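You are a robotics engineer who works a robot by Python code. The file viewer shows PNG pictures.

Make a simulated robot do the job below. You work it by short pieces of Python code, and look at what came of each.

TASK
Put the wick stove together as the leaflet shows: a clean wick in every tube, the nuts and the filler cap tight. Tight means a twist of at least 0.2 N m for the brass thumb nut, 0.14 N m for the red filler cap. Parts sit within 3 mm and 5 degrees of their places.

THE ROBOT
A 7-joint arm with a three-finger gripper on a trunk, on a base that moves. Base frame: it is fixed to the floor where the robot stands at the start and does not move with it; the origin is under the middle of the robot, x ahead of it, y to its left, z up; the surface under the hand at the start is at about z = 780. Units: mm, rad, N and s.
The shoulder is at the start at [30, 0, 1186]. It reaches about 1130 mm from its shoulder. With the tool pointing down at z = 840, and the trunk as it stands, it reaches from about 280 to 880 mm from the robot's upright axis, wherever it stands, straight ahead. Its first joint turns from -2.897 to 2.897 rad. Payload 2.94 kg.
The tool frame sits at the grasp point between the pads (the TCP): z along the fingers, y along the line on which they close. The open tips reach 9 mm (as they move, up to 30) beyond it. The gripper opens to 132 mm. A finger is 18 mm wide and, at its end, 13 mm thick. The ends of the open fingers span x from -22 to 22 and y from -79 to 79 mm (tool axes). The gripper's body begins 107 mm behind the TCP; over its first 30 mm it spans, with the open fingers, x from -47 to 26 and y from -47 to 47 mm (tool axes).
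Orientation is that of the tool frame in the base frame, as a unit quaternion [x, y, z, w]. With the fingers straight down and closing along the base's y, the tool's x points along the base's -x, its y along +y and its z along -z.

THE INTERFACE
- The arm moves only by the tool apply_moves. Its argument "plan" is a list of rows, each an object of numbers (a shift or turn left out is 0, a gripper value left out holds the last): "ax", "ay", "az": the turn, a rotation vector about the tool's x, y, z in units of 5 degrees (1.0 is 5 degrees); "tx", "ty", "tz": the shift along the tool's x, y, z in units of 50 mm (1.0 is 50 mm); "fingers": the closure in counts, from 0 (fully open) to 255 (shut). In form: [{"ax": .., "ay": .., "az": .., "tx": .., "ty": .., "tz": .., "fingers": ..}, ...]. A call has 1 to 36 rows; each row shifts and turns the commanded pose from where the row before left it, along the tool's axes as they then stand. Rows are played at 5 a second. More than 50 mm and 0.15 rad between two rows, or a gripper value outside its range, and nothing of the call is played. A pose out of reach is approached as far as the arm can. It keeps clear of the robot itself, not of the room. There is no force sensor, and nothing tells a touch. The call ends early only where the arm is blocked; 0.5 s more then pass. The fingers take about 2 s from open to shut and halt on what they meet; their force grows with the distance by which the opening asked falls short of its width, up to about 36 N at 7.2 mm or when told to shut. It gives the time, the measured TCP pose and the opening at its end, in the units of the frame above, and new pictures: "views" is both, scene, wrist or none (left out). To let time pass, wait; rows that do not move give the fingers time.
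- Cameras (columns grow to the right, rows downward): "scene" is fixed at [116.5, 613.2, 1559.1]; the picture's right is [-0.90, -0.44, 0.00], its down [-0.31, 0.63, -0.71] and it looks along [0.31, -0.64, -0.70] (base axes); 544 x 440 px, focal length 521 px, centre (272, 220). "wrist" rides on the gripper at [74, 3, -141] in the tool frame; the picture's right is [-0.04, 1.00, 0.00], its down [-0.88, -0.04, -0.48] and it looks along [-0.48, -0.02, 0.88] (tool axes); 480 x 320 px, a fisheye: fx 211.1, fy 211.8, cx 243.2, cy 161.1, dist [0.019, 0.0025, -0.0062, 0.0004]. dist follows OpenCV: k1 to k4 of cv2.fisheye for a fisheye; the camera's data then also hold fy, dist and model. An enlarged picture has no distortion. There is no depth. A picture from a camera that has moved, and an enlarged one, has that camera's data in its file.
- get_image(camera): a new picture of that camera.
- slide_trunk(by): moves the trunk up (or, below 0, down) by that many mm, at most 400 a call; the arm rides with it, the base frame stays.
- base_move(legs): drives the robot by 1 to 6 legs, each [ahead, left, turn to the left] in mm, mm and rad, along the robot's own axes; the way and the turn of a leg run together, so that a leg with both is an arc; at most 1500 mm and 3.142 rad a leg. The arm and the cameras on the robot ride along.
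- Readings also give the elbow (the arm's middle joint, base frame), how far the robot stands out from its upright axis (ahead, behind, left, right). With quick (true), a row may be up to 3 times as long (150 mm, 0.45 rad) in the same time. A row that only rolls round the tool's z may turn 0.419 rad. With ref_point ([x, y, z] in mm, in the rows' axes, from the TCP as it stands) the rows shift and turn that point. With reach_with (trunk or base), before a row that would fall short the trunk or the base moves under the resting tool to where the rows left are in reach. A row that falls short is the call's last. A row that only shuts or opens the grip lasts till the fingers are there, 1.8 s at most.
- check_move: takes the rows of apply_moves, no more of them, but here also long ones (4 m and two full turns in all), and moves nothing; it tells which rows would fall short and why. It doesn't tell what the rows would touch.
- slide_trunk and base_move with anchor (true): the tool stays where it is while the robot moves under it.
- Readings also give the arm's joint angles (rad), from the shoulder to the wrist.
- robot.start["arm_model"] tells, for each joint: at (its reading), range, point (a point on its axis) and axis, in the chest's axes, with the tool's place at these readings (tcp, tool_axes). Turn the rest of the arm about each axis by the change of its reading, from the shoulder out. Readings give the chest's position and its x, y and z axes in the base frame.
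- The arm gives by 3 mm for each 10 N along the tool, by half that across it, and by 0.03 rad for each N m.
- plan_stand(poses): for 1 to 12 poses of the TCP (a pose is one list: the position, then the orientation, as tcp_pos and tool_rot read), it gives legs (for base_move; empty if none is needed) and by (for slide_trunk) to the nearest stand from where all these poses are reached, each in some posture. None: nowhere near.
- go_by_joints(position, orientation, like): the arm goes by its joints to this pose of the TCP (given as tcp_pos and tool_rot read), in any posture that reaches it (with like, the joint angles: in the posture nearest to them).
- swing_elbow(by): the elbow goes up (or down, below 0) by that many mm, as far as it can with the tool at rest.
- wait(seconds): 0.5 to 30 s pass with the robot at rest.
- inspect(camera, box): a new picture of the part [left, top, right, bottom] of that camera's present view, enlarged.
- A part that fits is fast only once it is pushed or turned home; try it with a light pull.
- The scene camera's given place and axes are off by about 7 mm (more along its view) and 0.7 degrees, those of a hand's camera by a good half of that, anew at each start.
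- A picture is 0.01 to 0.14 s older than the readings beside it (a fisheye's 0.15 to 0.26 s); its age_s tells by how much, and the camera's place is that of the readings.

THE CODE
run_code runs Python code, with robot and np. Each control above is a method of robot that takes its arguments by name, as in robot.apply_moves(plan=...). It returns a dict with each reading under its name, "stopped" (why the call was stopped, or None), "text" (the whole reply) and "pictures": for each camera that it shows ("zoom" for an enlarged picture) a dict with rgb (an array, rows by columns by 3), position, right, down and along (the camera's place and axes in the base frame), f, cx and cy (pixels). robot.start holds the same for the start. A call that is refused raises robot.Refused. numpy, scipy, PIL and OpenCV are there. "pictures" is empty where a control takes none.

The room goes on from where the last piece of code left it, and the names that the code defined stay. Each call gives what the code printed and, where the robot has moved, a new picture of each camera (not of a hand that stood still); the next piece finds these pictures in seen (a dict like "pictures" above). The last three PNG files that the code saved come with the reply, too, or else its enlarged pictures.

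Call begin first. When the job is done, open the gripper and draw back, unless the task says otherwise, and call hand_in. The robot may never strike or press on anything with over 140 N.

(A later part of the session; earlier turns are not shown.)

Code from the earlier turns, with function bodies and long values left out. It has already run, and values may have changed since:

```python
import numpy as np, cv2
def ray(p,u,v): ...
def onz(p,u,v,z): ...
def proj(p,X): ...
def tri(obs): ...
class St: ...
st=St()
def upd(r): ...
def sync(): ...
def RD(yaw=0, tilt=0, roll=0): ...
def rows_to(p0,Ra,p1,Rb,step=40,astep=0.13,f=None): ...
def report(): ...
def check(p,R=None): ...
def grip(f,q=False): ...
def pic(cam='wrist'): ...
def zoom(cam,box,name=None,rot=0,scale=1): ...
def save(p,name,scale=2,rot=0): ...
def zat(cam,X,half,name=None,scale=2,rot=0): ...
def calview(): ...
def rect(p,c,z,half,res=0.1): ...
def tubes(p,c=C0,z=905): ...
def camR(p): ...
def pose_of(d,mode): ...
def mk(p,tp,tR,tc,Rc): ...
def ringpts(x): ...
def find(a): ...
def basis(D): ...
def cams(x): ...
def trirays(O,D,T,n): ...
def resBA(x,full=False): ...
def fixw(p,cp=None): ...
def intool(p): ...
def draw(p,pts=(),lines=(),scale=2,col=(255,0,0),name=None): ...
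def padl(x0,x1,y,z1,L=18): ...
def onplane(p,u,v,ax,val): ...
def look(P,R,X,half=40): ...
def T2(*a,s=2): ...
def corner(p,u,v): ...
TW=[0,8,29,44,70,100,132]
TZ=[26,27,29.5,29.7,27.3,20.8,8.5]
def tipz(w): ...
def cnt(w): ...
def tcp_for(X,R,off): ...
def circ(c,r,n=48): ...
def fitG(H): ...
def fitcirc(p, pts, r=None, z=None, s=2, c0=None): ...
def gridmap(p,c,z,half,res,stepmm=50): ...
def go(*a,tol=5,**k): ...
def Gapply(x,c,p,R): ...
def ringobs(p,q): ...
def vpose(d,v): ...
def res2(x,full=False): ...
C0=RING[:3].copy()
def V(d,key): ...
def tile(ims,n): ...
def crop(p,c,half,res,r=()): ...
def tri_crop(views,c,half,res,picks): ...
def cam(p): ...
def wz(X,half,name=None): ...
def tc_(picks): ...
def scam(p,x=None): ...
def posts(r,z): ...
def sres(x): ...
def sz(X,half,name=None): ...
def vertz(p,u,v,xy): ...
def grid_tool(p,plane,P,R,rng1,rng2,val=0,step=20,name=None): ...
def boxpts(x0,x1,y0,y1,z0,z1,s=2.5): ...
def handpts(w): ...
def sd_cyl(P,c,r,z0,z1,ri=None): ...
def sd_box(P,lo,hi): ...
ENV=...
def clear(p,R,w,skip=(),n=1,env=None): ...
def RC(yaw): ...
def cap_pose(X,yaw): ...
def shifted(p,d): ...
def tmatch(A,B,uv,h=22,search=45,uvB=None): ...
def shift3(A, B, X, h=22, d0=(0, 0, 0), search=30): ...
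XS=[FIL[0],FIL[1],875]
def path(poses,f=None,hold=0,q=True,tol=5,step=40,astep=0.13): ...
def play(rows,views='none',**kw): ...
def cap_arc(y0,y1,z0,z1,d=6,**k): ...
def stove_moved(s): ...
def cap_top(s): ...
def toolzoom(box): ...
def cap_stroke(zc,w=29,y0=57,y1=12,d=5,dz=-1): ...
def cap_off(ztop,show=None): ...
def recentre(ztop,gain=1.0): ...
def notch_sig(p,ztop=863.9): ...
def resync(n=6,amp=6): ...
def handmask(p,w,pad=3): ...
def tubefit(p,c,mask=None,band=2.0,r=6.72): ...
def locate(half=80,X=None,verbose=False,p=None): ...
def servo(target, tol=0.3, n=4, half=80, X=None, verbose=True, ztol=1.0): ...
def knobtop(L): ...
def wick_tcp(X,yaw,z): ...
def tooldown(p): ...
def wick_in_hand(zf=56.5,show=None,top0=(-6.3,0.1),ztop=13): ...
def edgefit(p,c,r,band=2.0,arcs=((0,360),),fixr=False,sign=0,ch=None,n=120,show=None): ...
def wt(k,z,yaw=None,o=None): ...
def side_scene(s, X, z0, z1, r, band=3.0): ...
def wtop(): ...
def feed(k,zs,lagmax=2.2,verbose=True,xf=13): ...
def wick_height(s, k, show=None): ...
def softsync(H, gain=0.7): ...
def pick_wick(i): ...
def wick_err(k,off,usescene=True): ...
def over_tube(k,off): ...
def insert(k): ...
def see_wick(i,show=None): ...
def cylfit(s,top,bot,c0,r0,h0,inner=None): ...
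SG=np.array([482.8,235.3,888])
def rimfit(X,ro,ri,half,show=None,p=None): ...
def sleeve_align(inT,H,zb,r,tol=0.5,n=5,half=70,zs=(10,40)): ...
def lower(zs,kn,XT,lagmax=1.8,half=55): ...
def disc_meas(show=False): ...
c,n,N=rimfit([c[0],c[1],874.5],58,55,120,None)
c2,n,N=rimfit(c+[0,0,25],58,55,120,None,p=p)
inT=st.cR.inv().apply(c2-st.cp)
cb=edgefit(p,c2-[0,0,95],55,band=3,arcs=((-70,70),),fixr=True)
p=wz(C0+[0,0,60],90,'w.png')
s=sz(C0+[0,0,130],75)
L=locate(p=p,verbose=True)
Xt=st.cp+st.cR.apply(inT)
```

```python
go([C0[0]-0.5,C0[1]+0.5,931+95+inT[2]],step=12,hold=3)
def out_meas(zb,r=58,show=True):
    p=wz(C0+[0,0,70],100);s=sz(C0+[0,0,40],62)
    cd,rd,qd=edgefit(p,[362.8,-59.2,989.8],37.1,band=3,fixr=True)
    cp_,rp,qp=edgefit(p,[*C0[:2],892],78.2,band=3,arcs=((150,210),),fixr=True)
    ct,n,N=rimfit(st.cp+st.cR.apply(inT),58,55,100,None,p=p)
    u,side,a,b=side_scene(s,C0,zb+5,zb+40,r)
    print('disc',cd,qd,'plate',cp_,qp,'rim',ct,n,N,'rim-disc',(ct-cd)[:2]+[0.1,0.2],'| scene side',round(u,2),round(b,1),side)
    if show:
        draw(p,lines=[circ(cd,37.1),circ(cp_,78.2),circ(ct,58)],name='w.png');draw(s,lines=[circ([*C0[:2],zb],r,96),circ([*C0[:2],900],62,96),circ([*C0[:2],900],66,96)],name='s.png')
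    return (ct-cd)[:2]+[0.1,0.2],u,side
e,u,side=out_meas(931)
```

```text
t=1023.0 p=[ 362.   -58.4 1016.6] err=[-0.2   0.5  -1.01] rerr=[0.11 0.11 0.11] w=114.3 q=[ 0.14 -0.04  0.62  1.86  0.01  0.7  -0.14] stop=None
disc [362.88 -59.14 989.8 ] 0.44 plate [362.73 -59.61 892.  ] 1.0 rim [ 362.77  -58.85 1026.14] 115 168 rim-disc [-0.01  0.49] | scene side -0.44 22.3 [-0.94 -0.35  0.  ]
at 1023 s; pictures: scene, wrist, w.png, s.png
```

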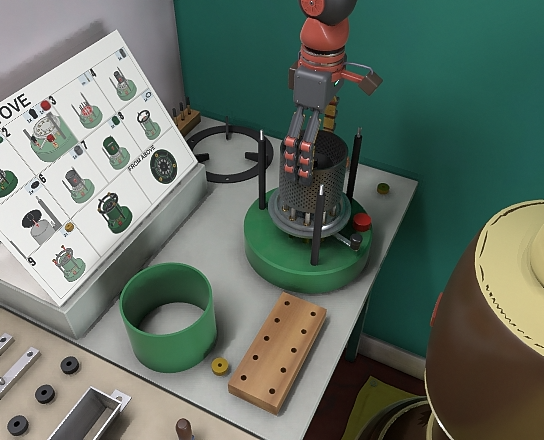

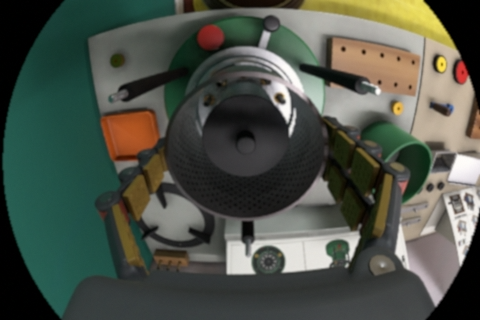

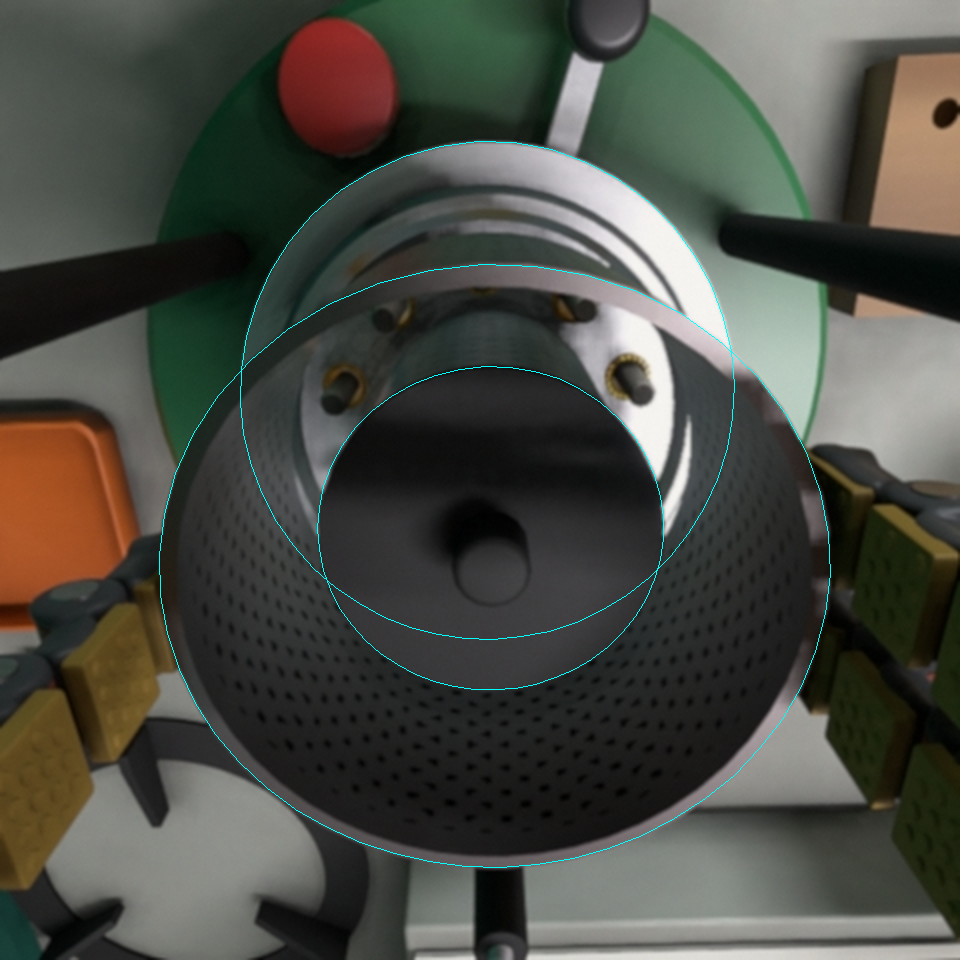

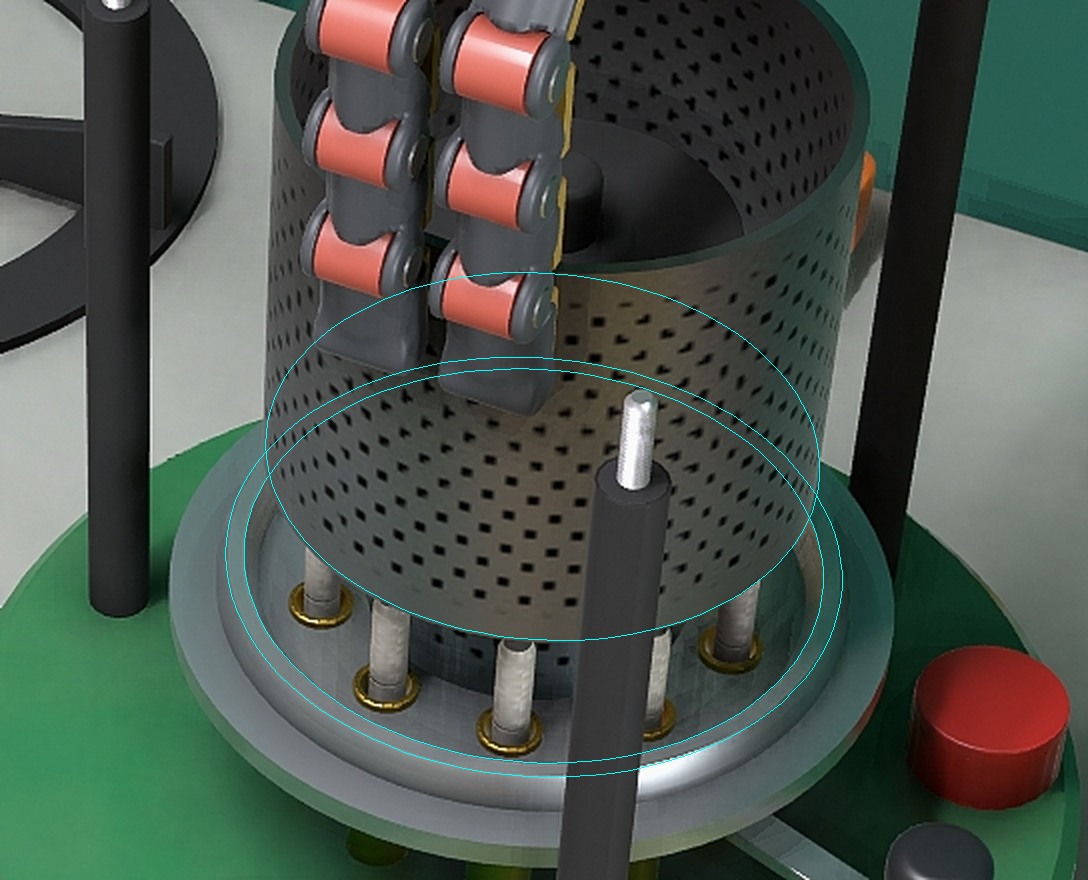

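```python
go([st.cp[0]-0.1,st.cp[1]-0.4,904+95+inT[2]],step=6,hold=3)
e,u,side=out_meas(904,show=False)
z0=892+95+inT[2];print('expected seat TCP',z0)
s=lower([z0+7,z0+3,z0+1,z0-0.5,z0-2],np.array([-13,72,-10.]),C0+[0,30,90],lagmax=1.5)
e,u,side=out_meas(892)
```

```text
t=1024.7 p=[363.8 -59.9 991.6] err=[ 1.7  -0.6   0.99] rerr=[0.11 0.11 0.11] w=114.3 q=[ 0.14 -0.01  0.65  1.86  0.01  0.64 -0.15] stop=None
disc [361.69 -58.57 989.8 ] 0.64 plate [361.95 -58.99 892.  ] 1.0 rim [362.65 -59.23 999.18] 133 169 rim-disc [ 1.05 -0.46] | scene side -0.6 8.6 [-0.94 -0.35  0.  ]
expected seat TCP 978.6121492468518
  z 985.6 true 984.05 lag -1.56 side -0.00 sc 0.95 read [361.5 -58.5 985.5]
  z 981.6 true 981.47 lag -0.14 side -0.08 sc 0.99 read [362.8 -59.6 983. ]
  z 979.6 true 978.08 lag -1.53 side 0.06 sc 0.97 read [362.4 -58.4 979.4]
  z 978.1 true 977.49 lag -0.62 side -0.12 sc 0.95 read [362.3 -60.3 978.4]
  z 976.6 true 977.48 lag 0.87 side -0.28 sc 0.98 read [362.6 -60.4 978.2]
disc [361.   -59.55 989.8 ] 0.36 plate [362.16 -59.37 892.  ] 1.0 rim [362.69 -59.24 985.08] 140 173 rim-disc [1.79 0.51] | scene side -0.7 5.3 [-0.94 -0.35  0.  ]
at 1028 s; pictures: scene, wrist, w.png, s.png
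```

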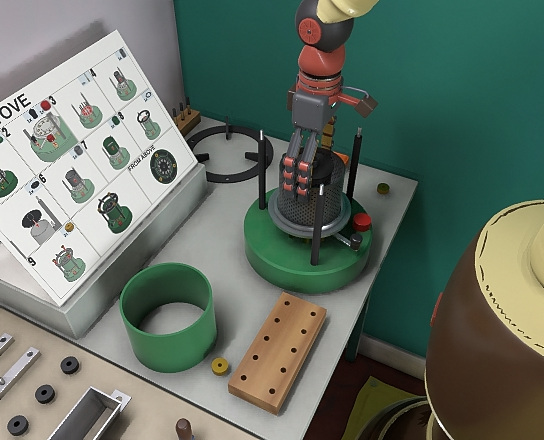

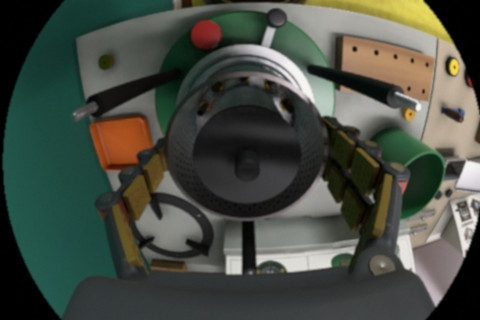

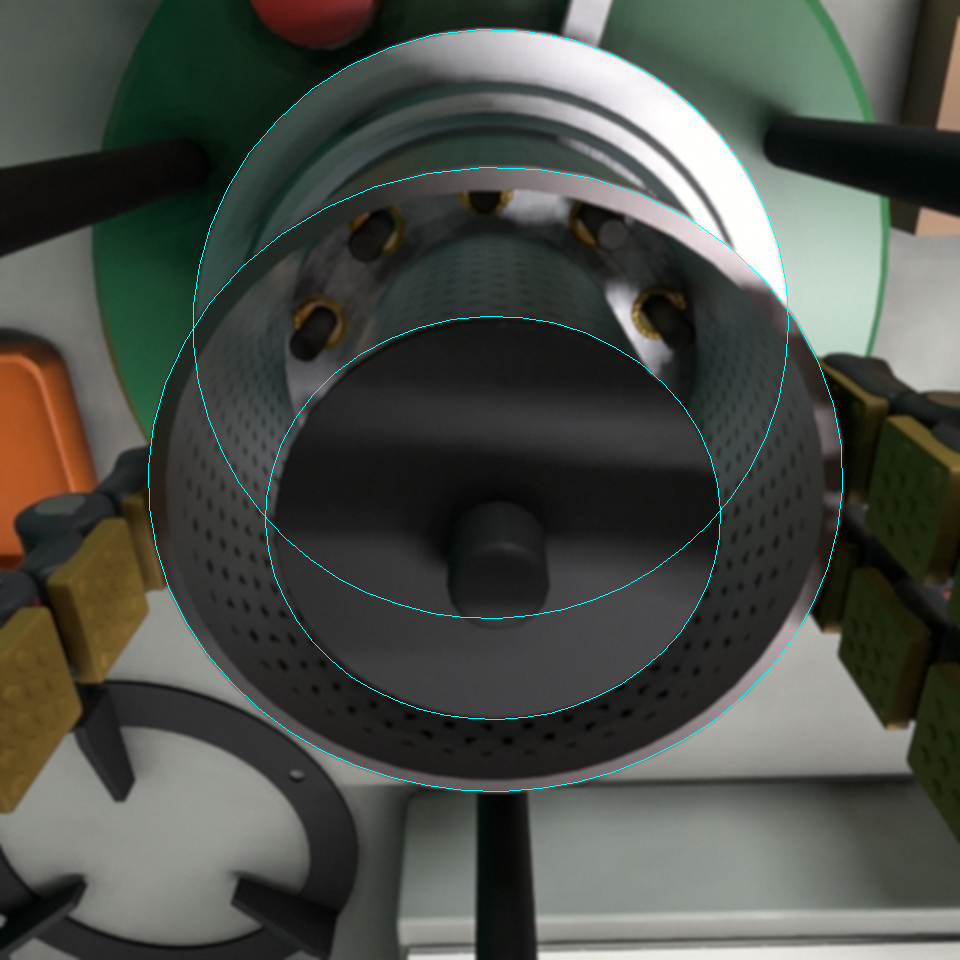

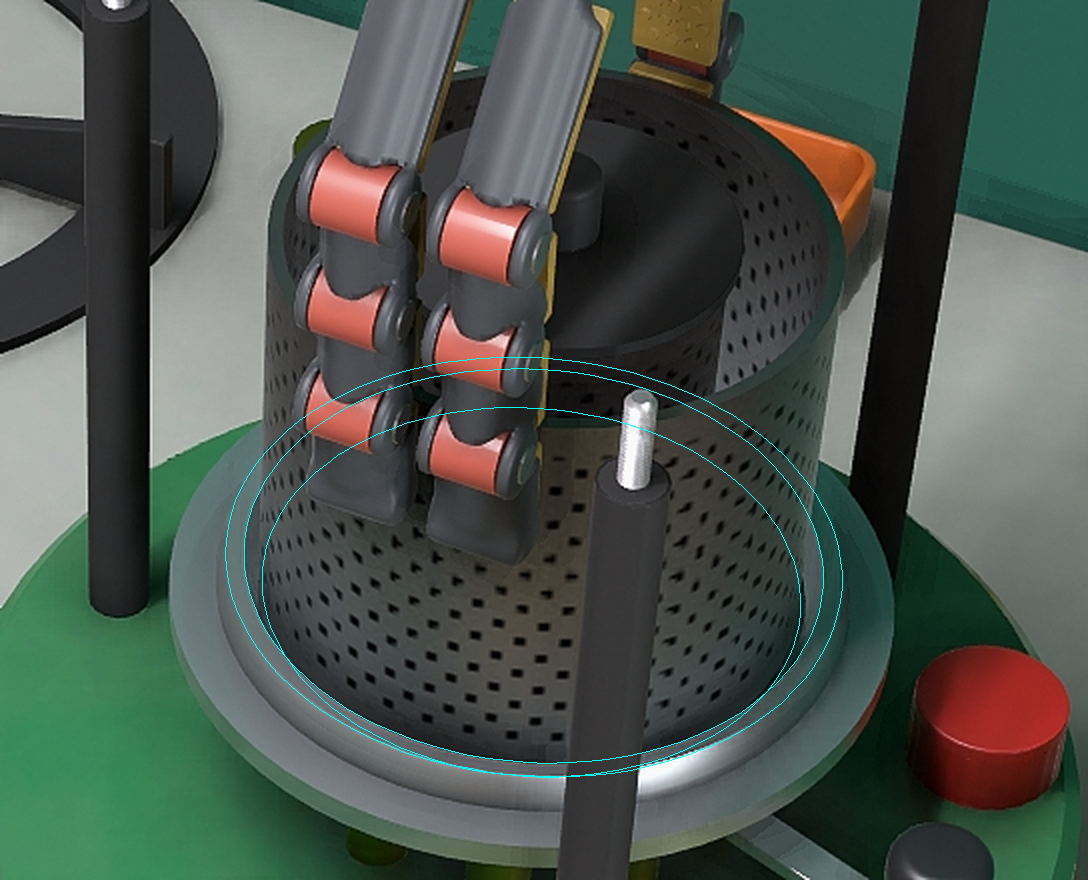

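```python
go([st.cp[0],st.cp[1],978],hold=1,q=True)
grip(cnt(120),q=True);grip(0,q=True)
go([st.cp[0],st.cp[1],1075],step=15,hold=3)
p=wz(C0+[0,0,70],90);s=sz(C0+[0,0,50],62)
L=locate(p=p,verbose=True);print(L and (L['d'],L['n']))
pp=L['p'] if L else p
ct,n,N=rimfit([*C0[:2],987],58,55,90,'w.png',p=pp);print(ct,n,N)
print(edgefit(s,[*C0[:2],987],58,band=2,arcs=((-170,30),(150,190))), edgefit(s,[*C0[:2],989.8],37,band=2))
draw(s,lines=[circ([*C0[:2],987],58,96)],name='s.png')
print(stove_moved(sz(XS,45)))
```

```text
t=1032.6 p=[ 362.6  -60.4 1074.3] err=[ 0.5 -1.1 -0.7] rerr=[0.   0.   0.11] w=132.0 q=[ 0.14 -0.1   0.55  1.86  0.    0.83 -0.14] stop=None
[(3, [-0.15, 0.78], np.float64(6.39), np.float64(0.7)), (4, [-0.24, 0.84], np.float64(6.41), np.float64(0.6)), (5, [0.29, 0.6], np.float64(6.46), np.float64(0.52)), (6, [0.08, 1.12], np.float64(6.55), np.float64(0.52)), (7, [-0.27, 0.94], np.float64(6.66), np.float64(0.58))]
(array([-0.02, -0.83,  0.84]), 5)
[363.29 -59.18 987.76] 180 232
(array([363.45, -59.01, 987.  ]), 57.98, 0.81) (array([362.74, -59.12, 989.8 ]), 36.98, 0.66)
[[-2.45, -5.37, 0.65], [1.06, -1.91, 0.2], [-0.7, -4.64, 0.26]]
at 1033 s; pictures: scene, wrist, w.png, s.png
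```

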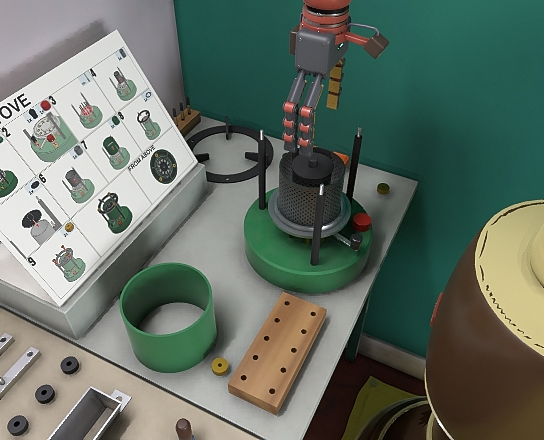

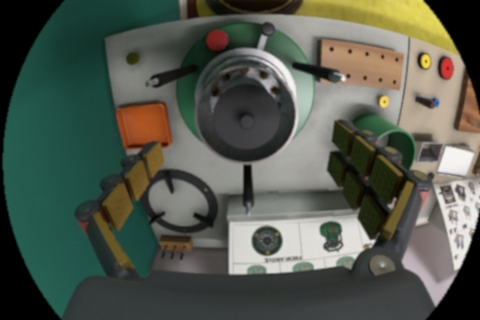

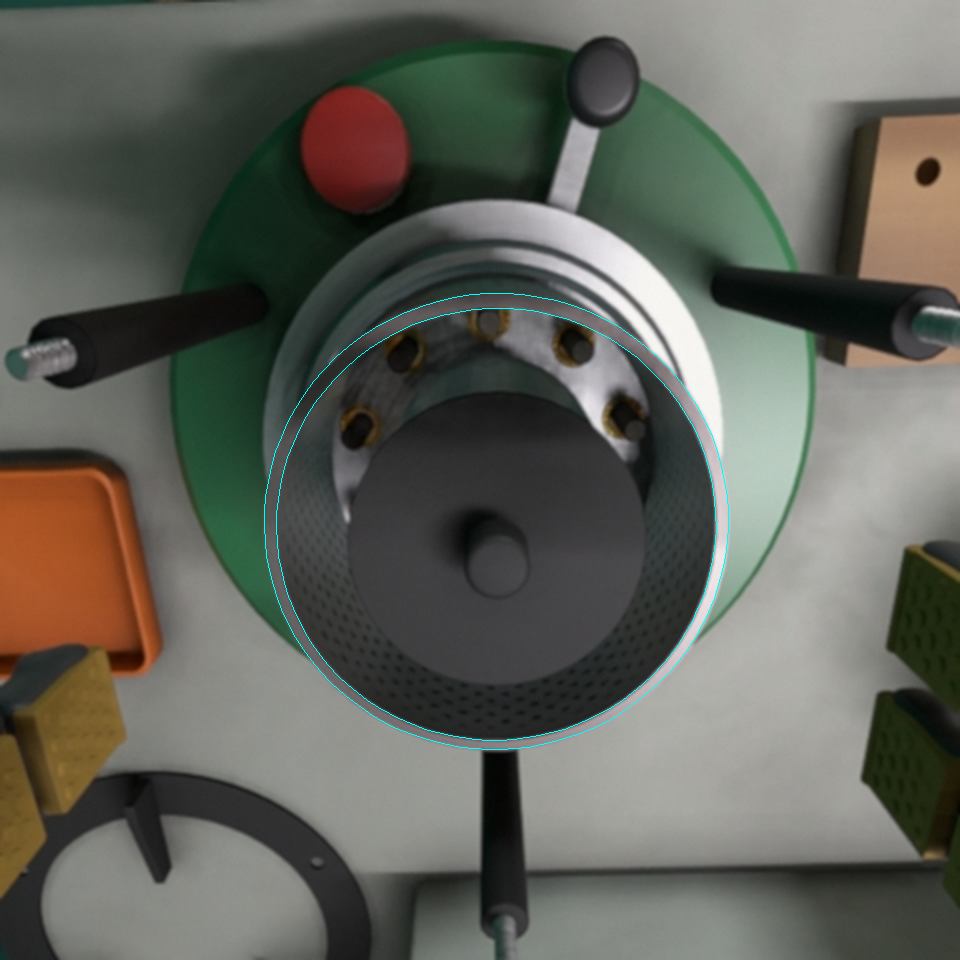

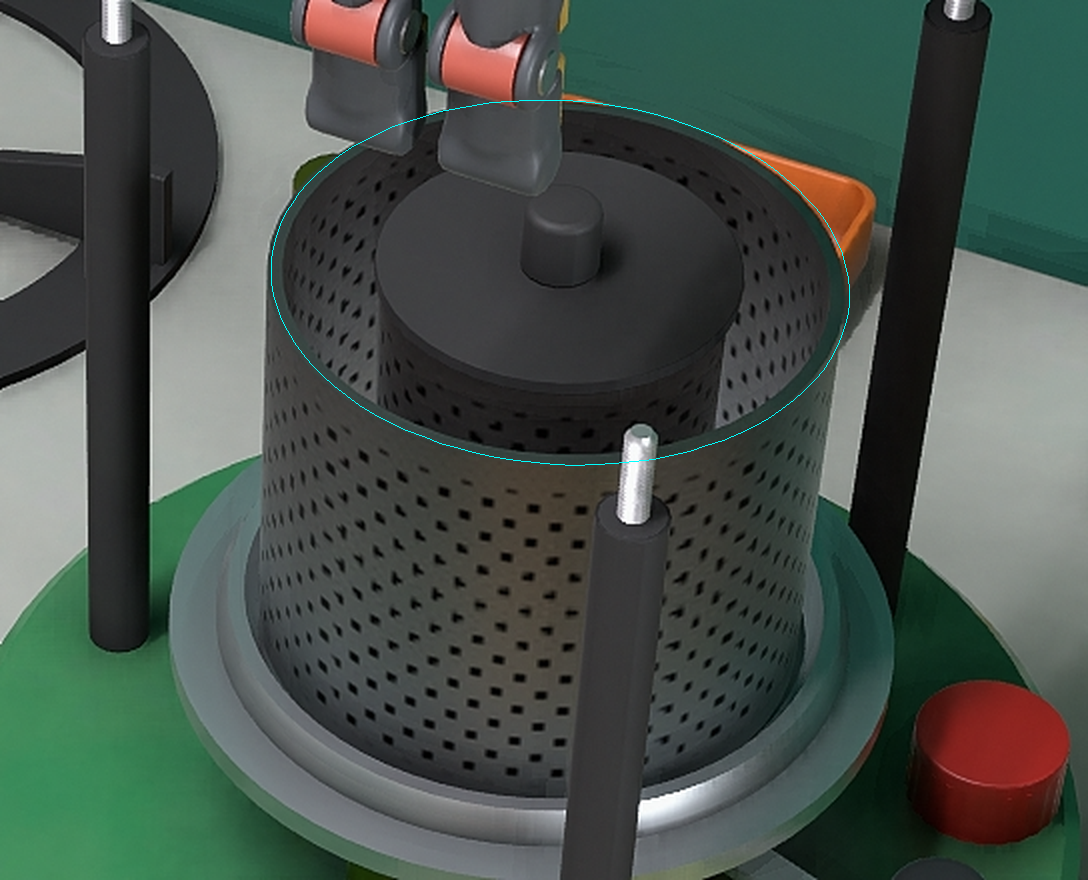

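```python
ENV['outer']=lambda P:sd_cyl(P,C0,58.5,892,987.3,54.5)
print(TW,TZ)
go([st.cp[0],st.cp[1],1100],step=25,q=True)
go([SG[0],SG[1],1100],step=35,f=cnt(92),q=True)
resync()
print(clear(np.array([SG[0],SG[1],896]),RD(0),92,n=4))
go([SG[0],SG[1],950],step=25,hold=3)
c,n,N=rimfit([SG[0],SG[1],888],73,69,120,'w.png');print(c,n,N)
s=sz([SG[0],SG[1],880],62,'s.png')
```

```text
[0, 8, 29, 44, 70, 100, 132] [26, 27, 29.5, 29.7, 27.3, 20.8, 8.5]
resync [0.4  0.49 0.98] [0.   0.06 0.11]
[(5.2, 'pair', 'casing'), (8.7, 'thumb', 'casing'), (93.5, 'pair', 'table'), (93.5, 'thumb', 'table')]
t=1043.7 p=[482.4 235.4 949.9] err=[-0.4  0.1 -0.1] rerr=[0.11 0.   0.  ] w=92.0 q=[-0.39  0.4   0.55  1.44  0.    0.76  0.4 ] stop=None
[480.34 234.25 891.91] 58 178
at 1044 s; pictures: scene, wrist, w.png, s.png
```

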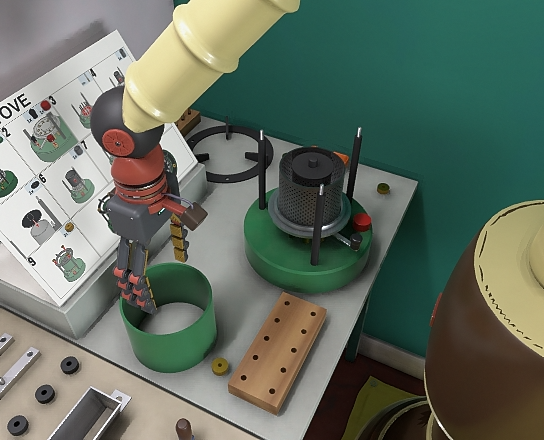

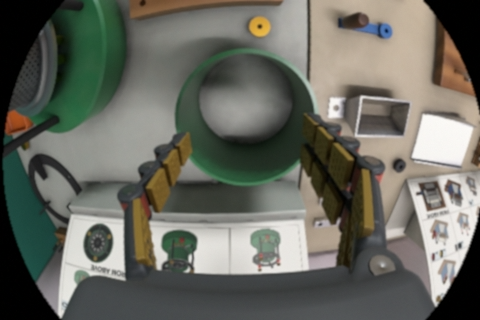

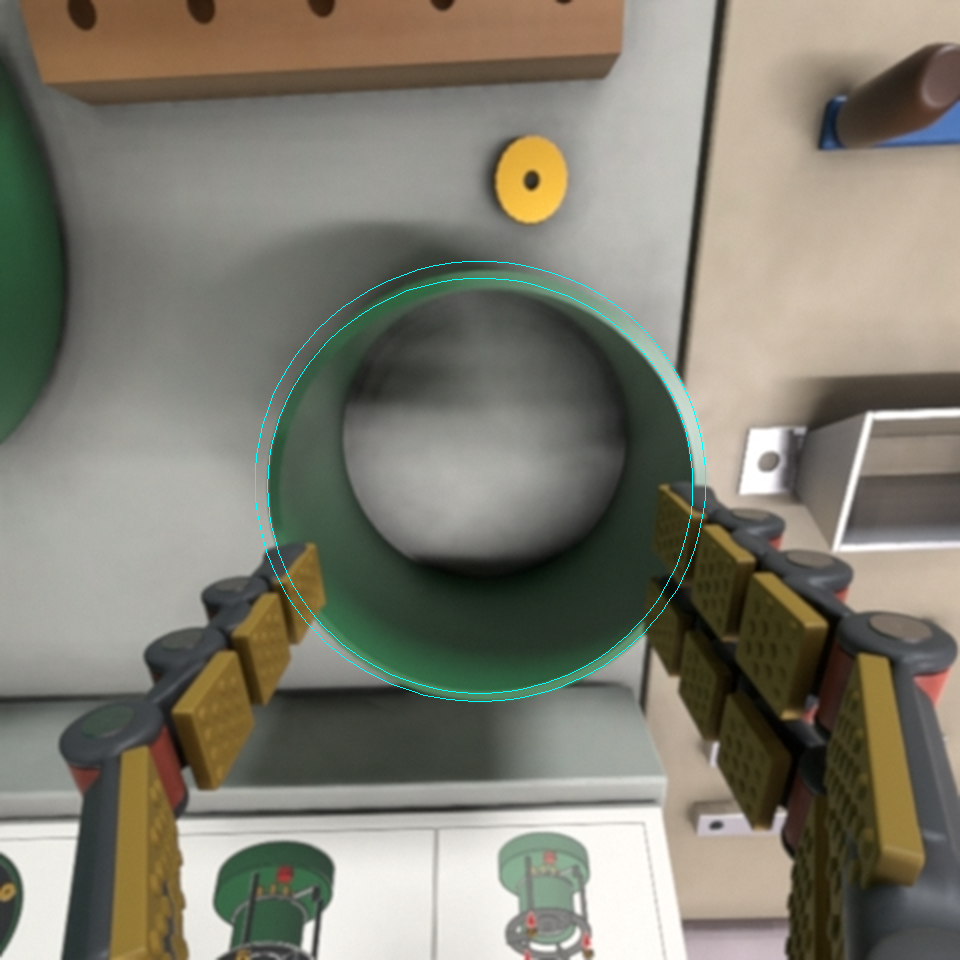

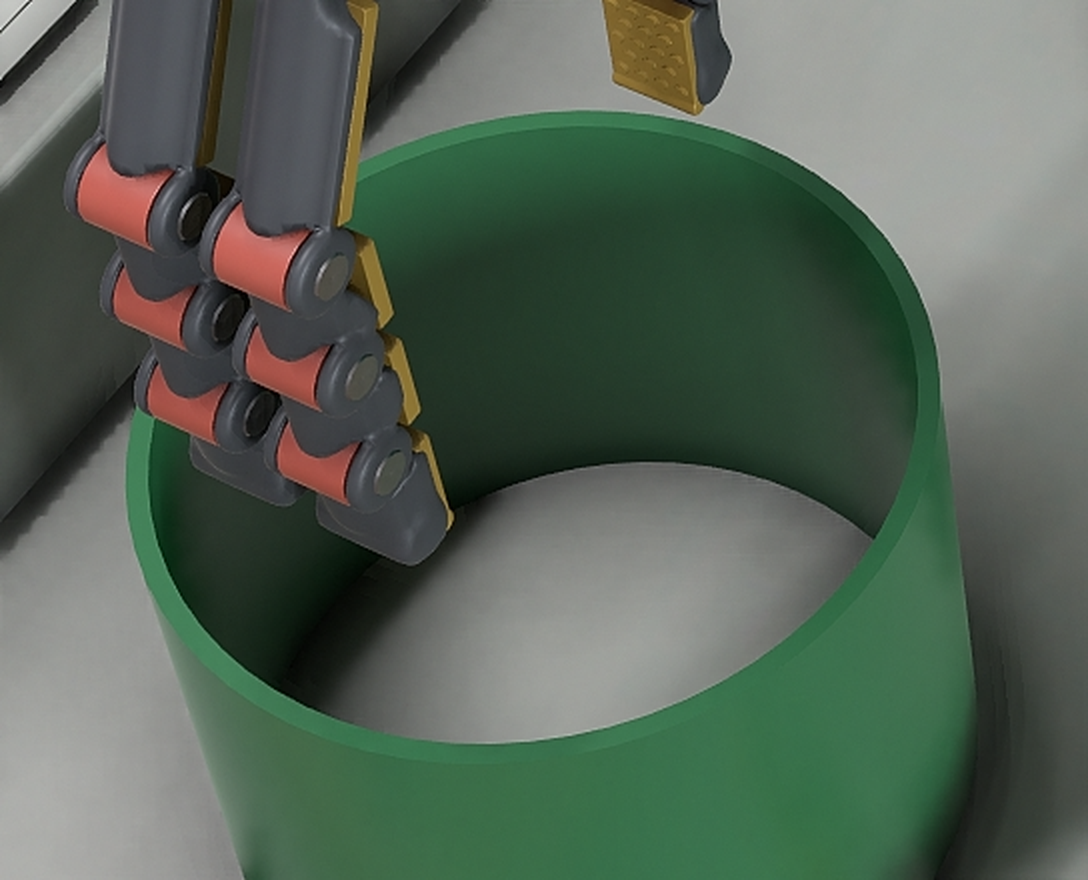

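```python
def green(p):
    q=dict(p);a=p['rgb'].astype(np.float32);g=(a[...,1]-0.5*(a[...,0]+a[...,2]))/(a.sum(2)/3+25)
    q['rgb']=np.repeat(np.clip(g*300+40,0,255)[...,None],3,2).astype(np.uint8);return q
p=wz([SG[0],SG[1],888],110)
cw=edgefit(green(p),[SG[0],SG[1],888],73,band=3,arcs=((110,290),(-45,45)),ch=(1,0,0),sign=-1);print('wrist outer',cw)
cw2=edgefit(p,[SG[0],SG[1],888],73,band=2,arcs=((110,250),(-45,45)));print('wrist outer',cw2)
cb=edgefit(p,[SG[0],SG[1],780],69,band=3,arcs=((-140,140),));print('wrist bottom',cb)
cs=edgefit(s,[SG[0],SG[1],888],73,band=2,arcs=((-120,-30),(170,240)));print('scene outer',cs)
cs2=edgefit(s,[SG[0],SG[1],888],69,band=2,arcs=((20,250),));print('scene inner',cs2)
draw(p,lines=[circ(cw[0],73,96),circ(cw[0],69,96),circ(cb[0],69,96)],name='w.png')
draw(s,lines=[circ(cs2[0],73,96),circ(cs2[0],69,96)],name='s.png')
```

```text
wrist outer (array([482.47, 236.81, 888.  ]), 72.82, 0.41)
wrist outer (array([482.45, 236.51, 888.  ]), 72.95, 0.77)
wrist bottom (array([482.21, 236.4 , 780.  ]), 69.36, 0.37)
scene outer (array([482.91, 235.97, 888.  ]), 73.04, 0.98)
scene inner (array([482.81, 235.97, 888.  ]), 68.96, 0.97)
at 1044 s; pictures: w.png, s.png
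```

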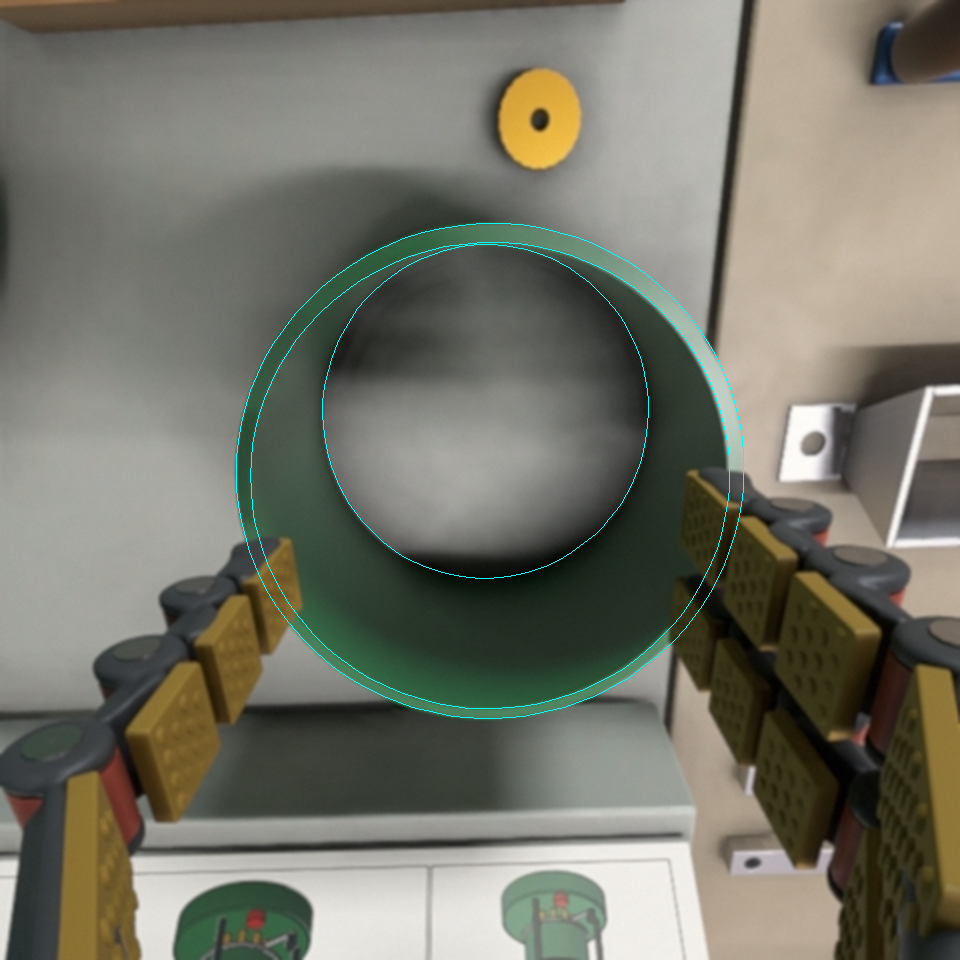

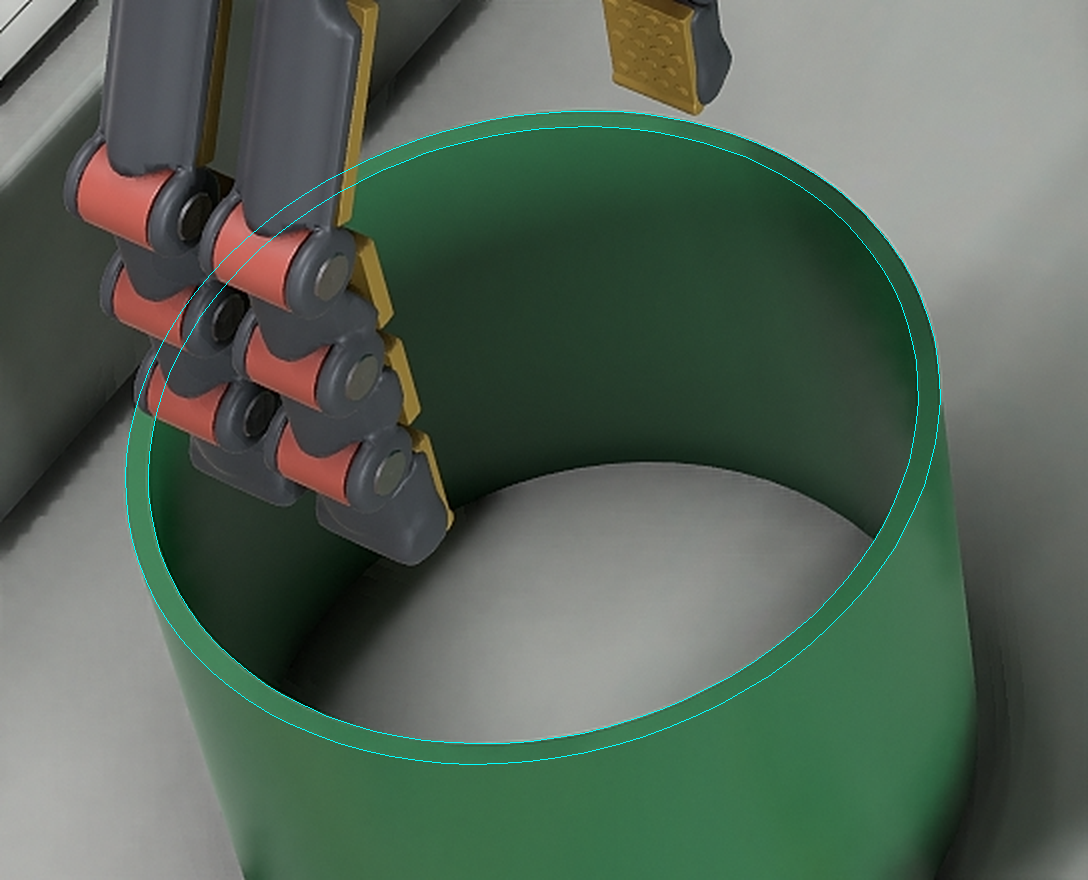

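```python
CG=np.array([482.6,236.3,888.])
go([CG[0],CG[1]-1.4,915],step=20,hold=1,q=True)
go([CG[0],CG[1]-1.4,895.3],step=7,hold=3)
for w in (100,104,108,112,116,120):
    grip(cnt(w),q=True);play([{'tx':0}]*2);print(w,st.w,st.p)
    if w-st.w>5: break
s=sz([SG[0],SG[1],880],62,'s.png');p=wz(CG,130,'w.png')
print(edgefit(s,CG,69,band=2,arcs=((120,230),)))
```

```text
t=1045.9 p=[483.4 235.  894.4] err=[ 0.8  0.1 -0.9] rerr=[0.11 0.11 0.  ] w=92.0 q=[-0.39  0.47  0.58  1.41  0.    0.67  0.39] stop=None
100 100.2 [483.6 235.3 894.8]
104 103.9 [483.3 234.2 895.5]
108 107.5 [483.4 234.7 895.9]
112 111.7 [483.8 234.1 895.1]
116 116.4 [483.6 234.5 895.1]
120 120.2 [482.4 236.2 895.4]
(array([482.55, 238.03, 888.  ]), 70.4, 0.27)
at 1053 s; pictures: scene, wrist, s.png, w.png
```

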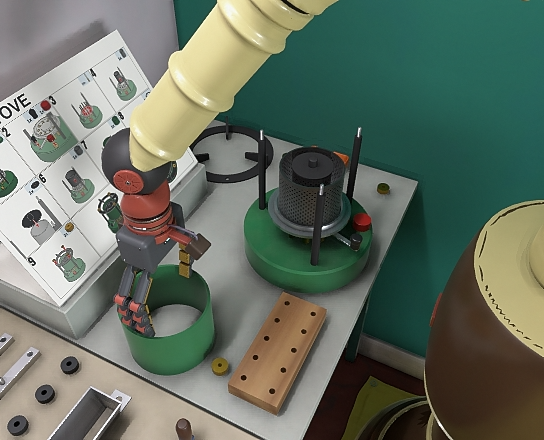

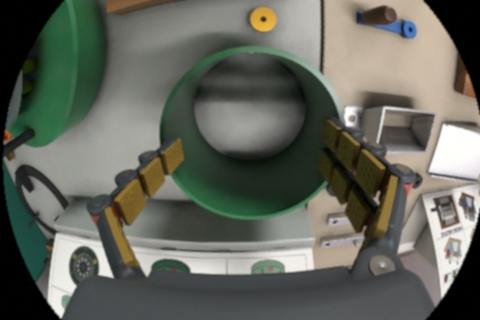

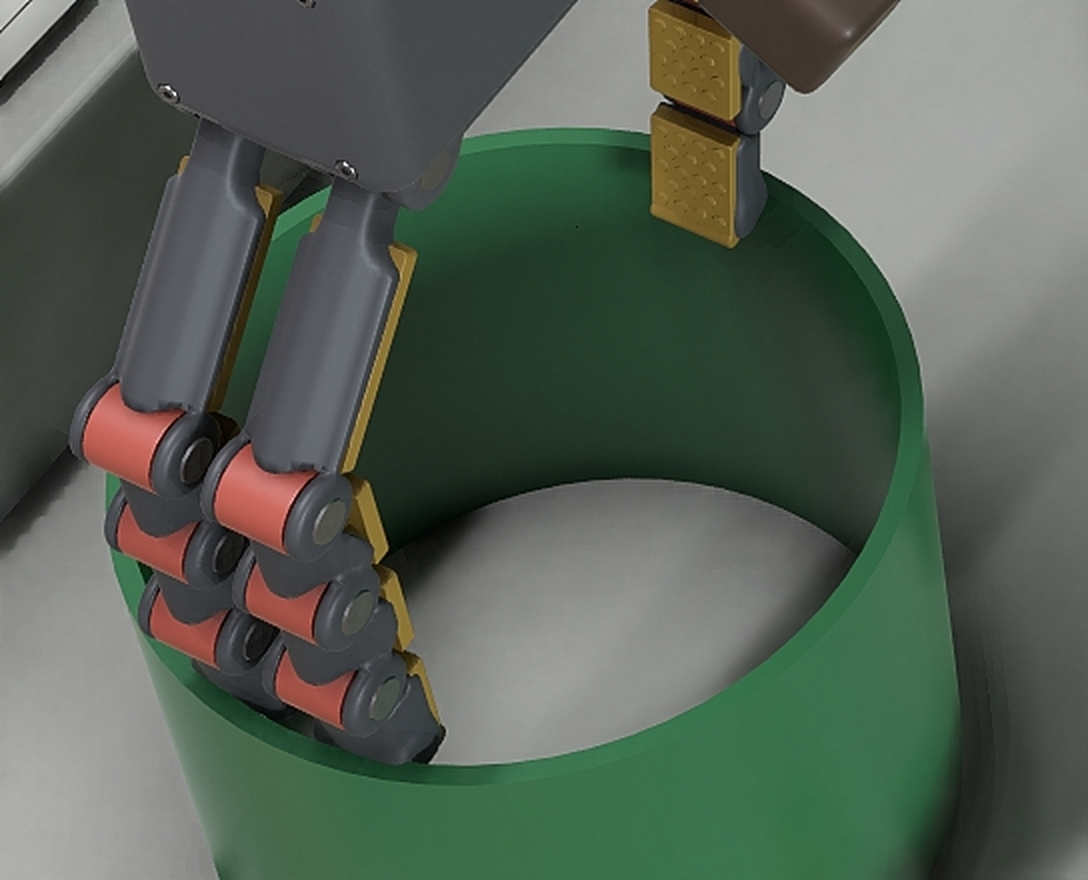

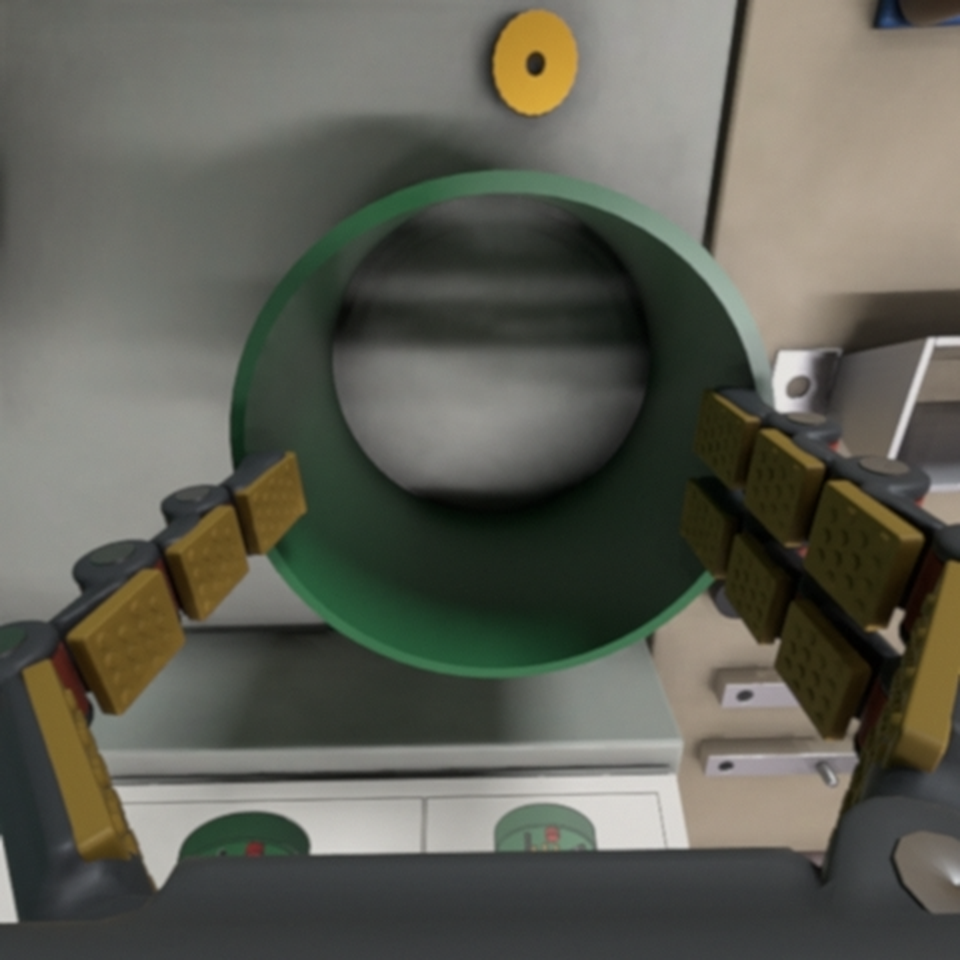

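```python
grip(cnt(112),q=True);grip(cnt(104),q=True);grip(cnt(92),q=True)
go([st.cp[0],st.cp[1],950],step=12,hold=3)
s=sz([SG[0],SG[1],880],62);p=wz(CG,110)
c=CG+[0,4,0]
for b in (4,2): c,r,q=edgefit(s,c,69,band=b,arcs=((20,250),),fixr=True);print('scene',c,r,q)
cw=edgefit(p,c,73,band=2,arcs=((110,250),(-45,45)));print('wrist',cw)
draw(s,lines=[circ(c,73,96),circ(c,69,96)],name='s.png')
```

```text
t=1057.9 p=[483.2 235.2 949.7] err=[ 0.6  0.3 -0.3] rerr=[-0.11 -0.46  0.  ] w=91.7 q=[-0.39  0.39  0.55  1.44 -0.01  0.75  0.4 ] stop=None
scene [483.32 239.12 888.  ] 69.0 0.96
scene [483.33 239.12 888.  ] 69.0 0.97
wrist (array([482.87, 238.95, 888.  ]), 73.02, 0.73)
at 1058 s; pictures: scene, wrist, s.png
```

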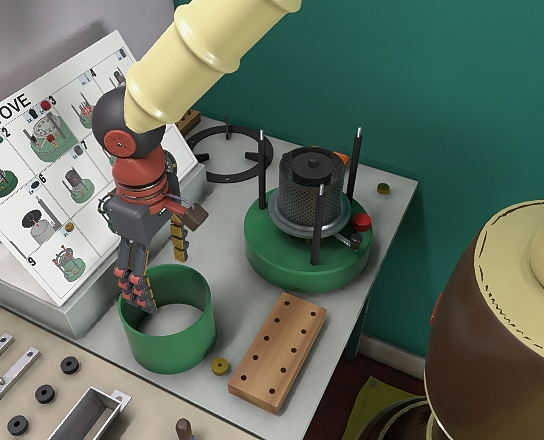

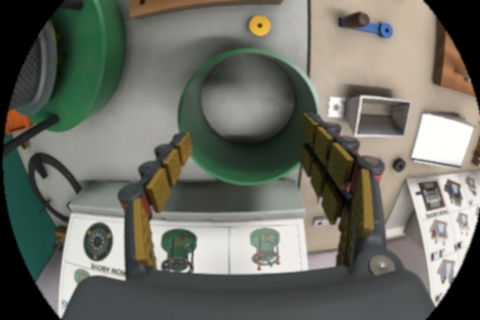

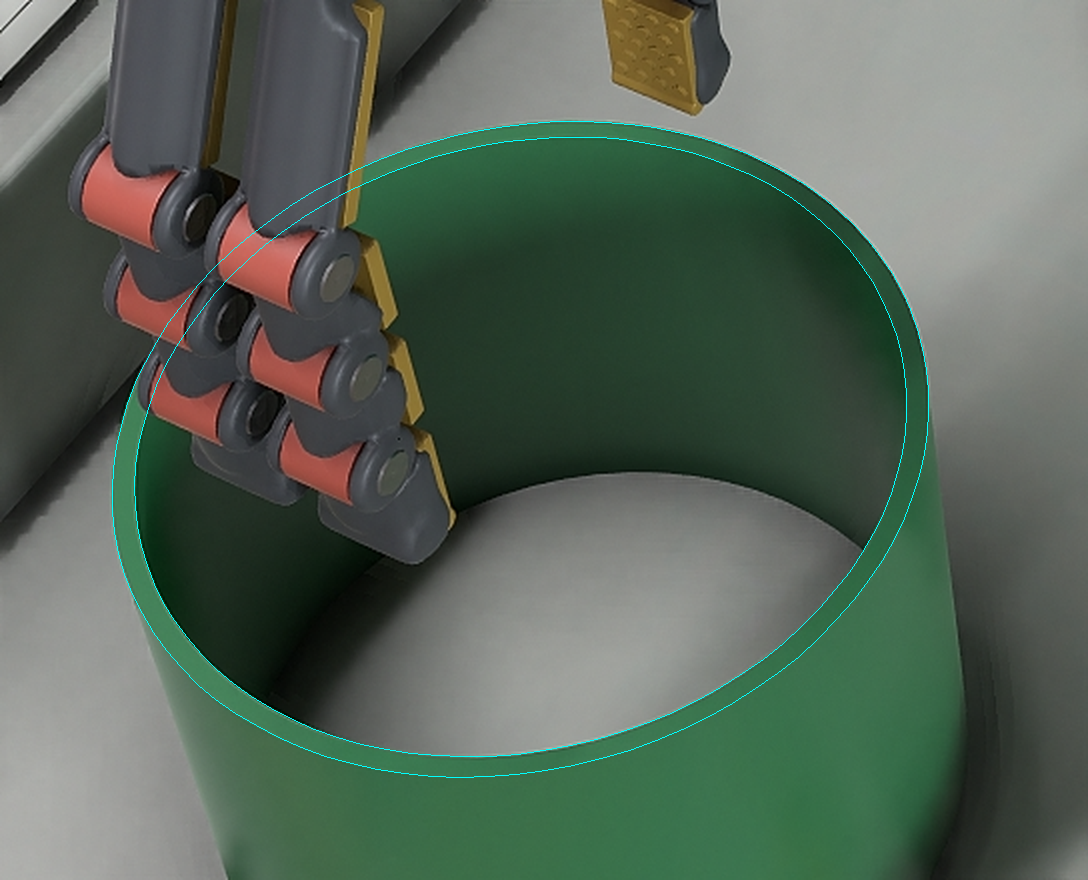

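```python
CG=np.array([483.1,239.05,888.])
go([CG[0],CG[1]+70.7,950],step=25,f=cnt(24),hold=4)
p=wz(CG,120)
cw=edgefit(p,CG,73,band=2.5,arcs=((130,350),),fixr=True,show='w0.png');print('wrist',cw)
go([cw[0][0],cw[0][1]+70.7,902.5],step=10,hold=3)
p=wz(CG,130)
cw=edgefit(p,CG,73,band=2.5,arcs=((130,340),),fixr=True,show='w.png');print('wrist',cw,st.cp-cw[0])
s=sz([CG[0],CG[1]+20,880],70,'s.png')
```

```text
t=1059.4 p=[483.2 309.5 949.5] err=[ 0.1  -0.25 -0.5 ] rerr=[ 0.11 -0.11 -0.11] w=23.6 q=[-0.5   0.48  0.51  1.34  0.    0.81  0.5 ] stop=None
wrist (array([482.46, 238.42, 888.  ]), 73.0, 0.54)
t=1061.1 p=[482.9 308.5 901. ] err=[ 0.44 -0.62 -1.5 ] rerr=[ 0.11 -0.11 -0.11] w=23.0 q=[-0.5   0.53  0.54  1.33  0.    0.73  0.5 ] stop=None
wrist (array([483.06, 238.28, 888.  ]), 73.0, 0.31) [-0.6  70.84 14.5 ]
at 1061 s; pictures: scene, wrist, w0.png, w.png, s.png
```

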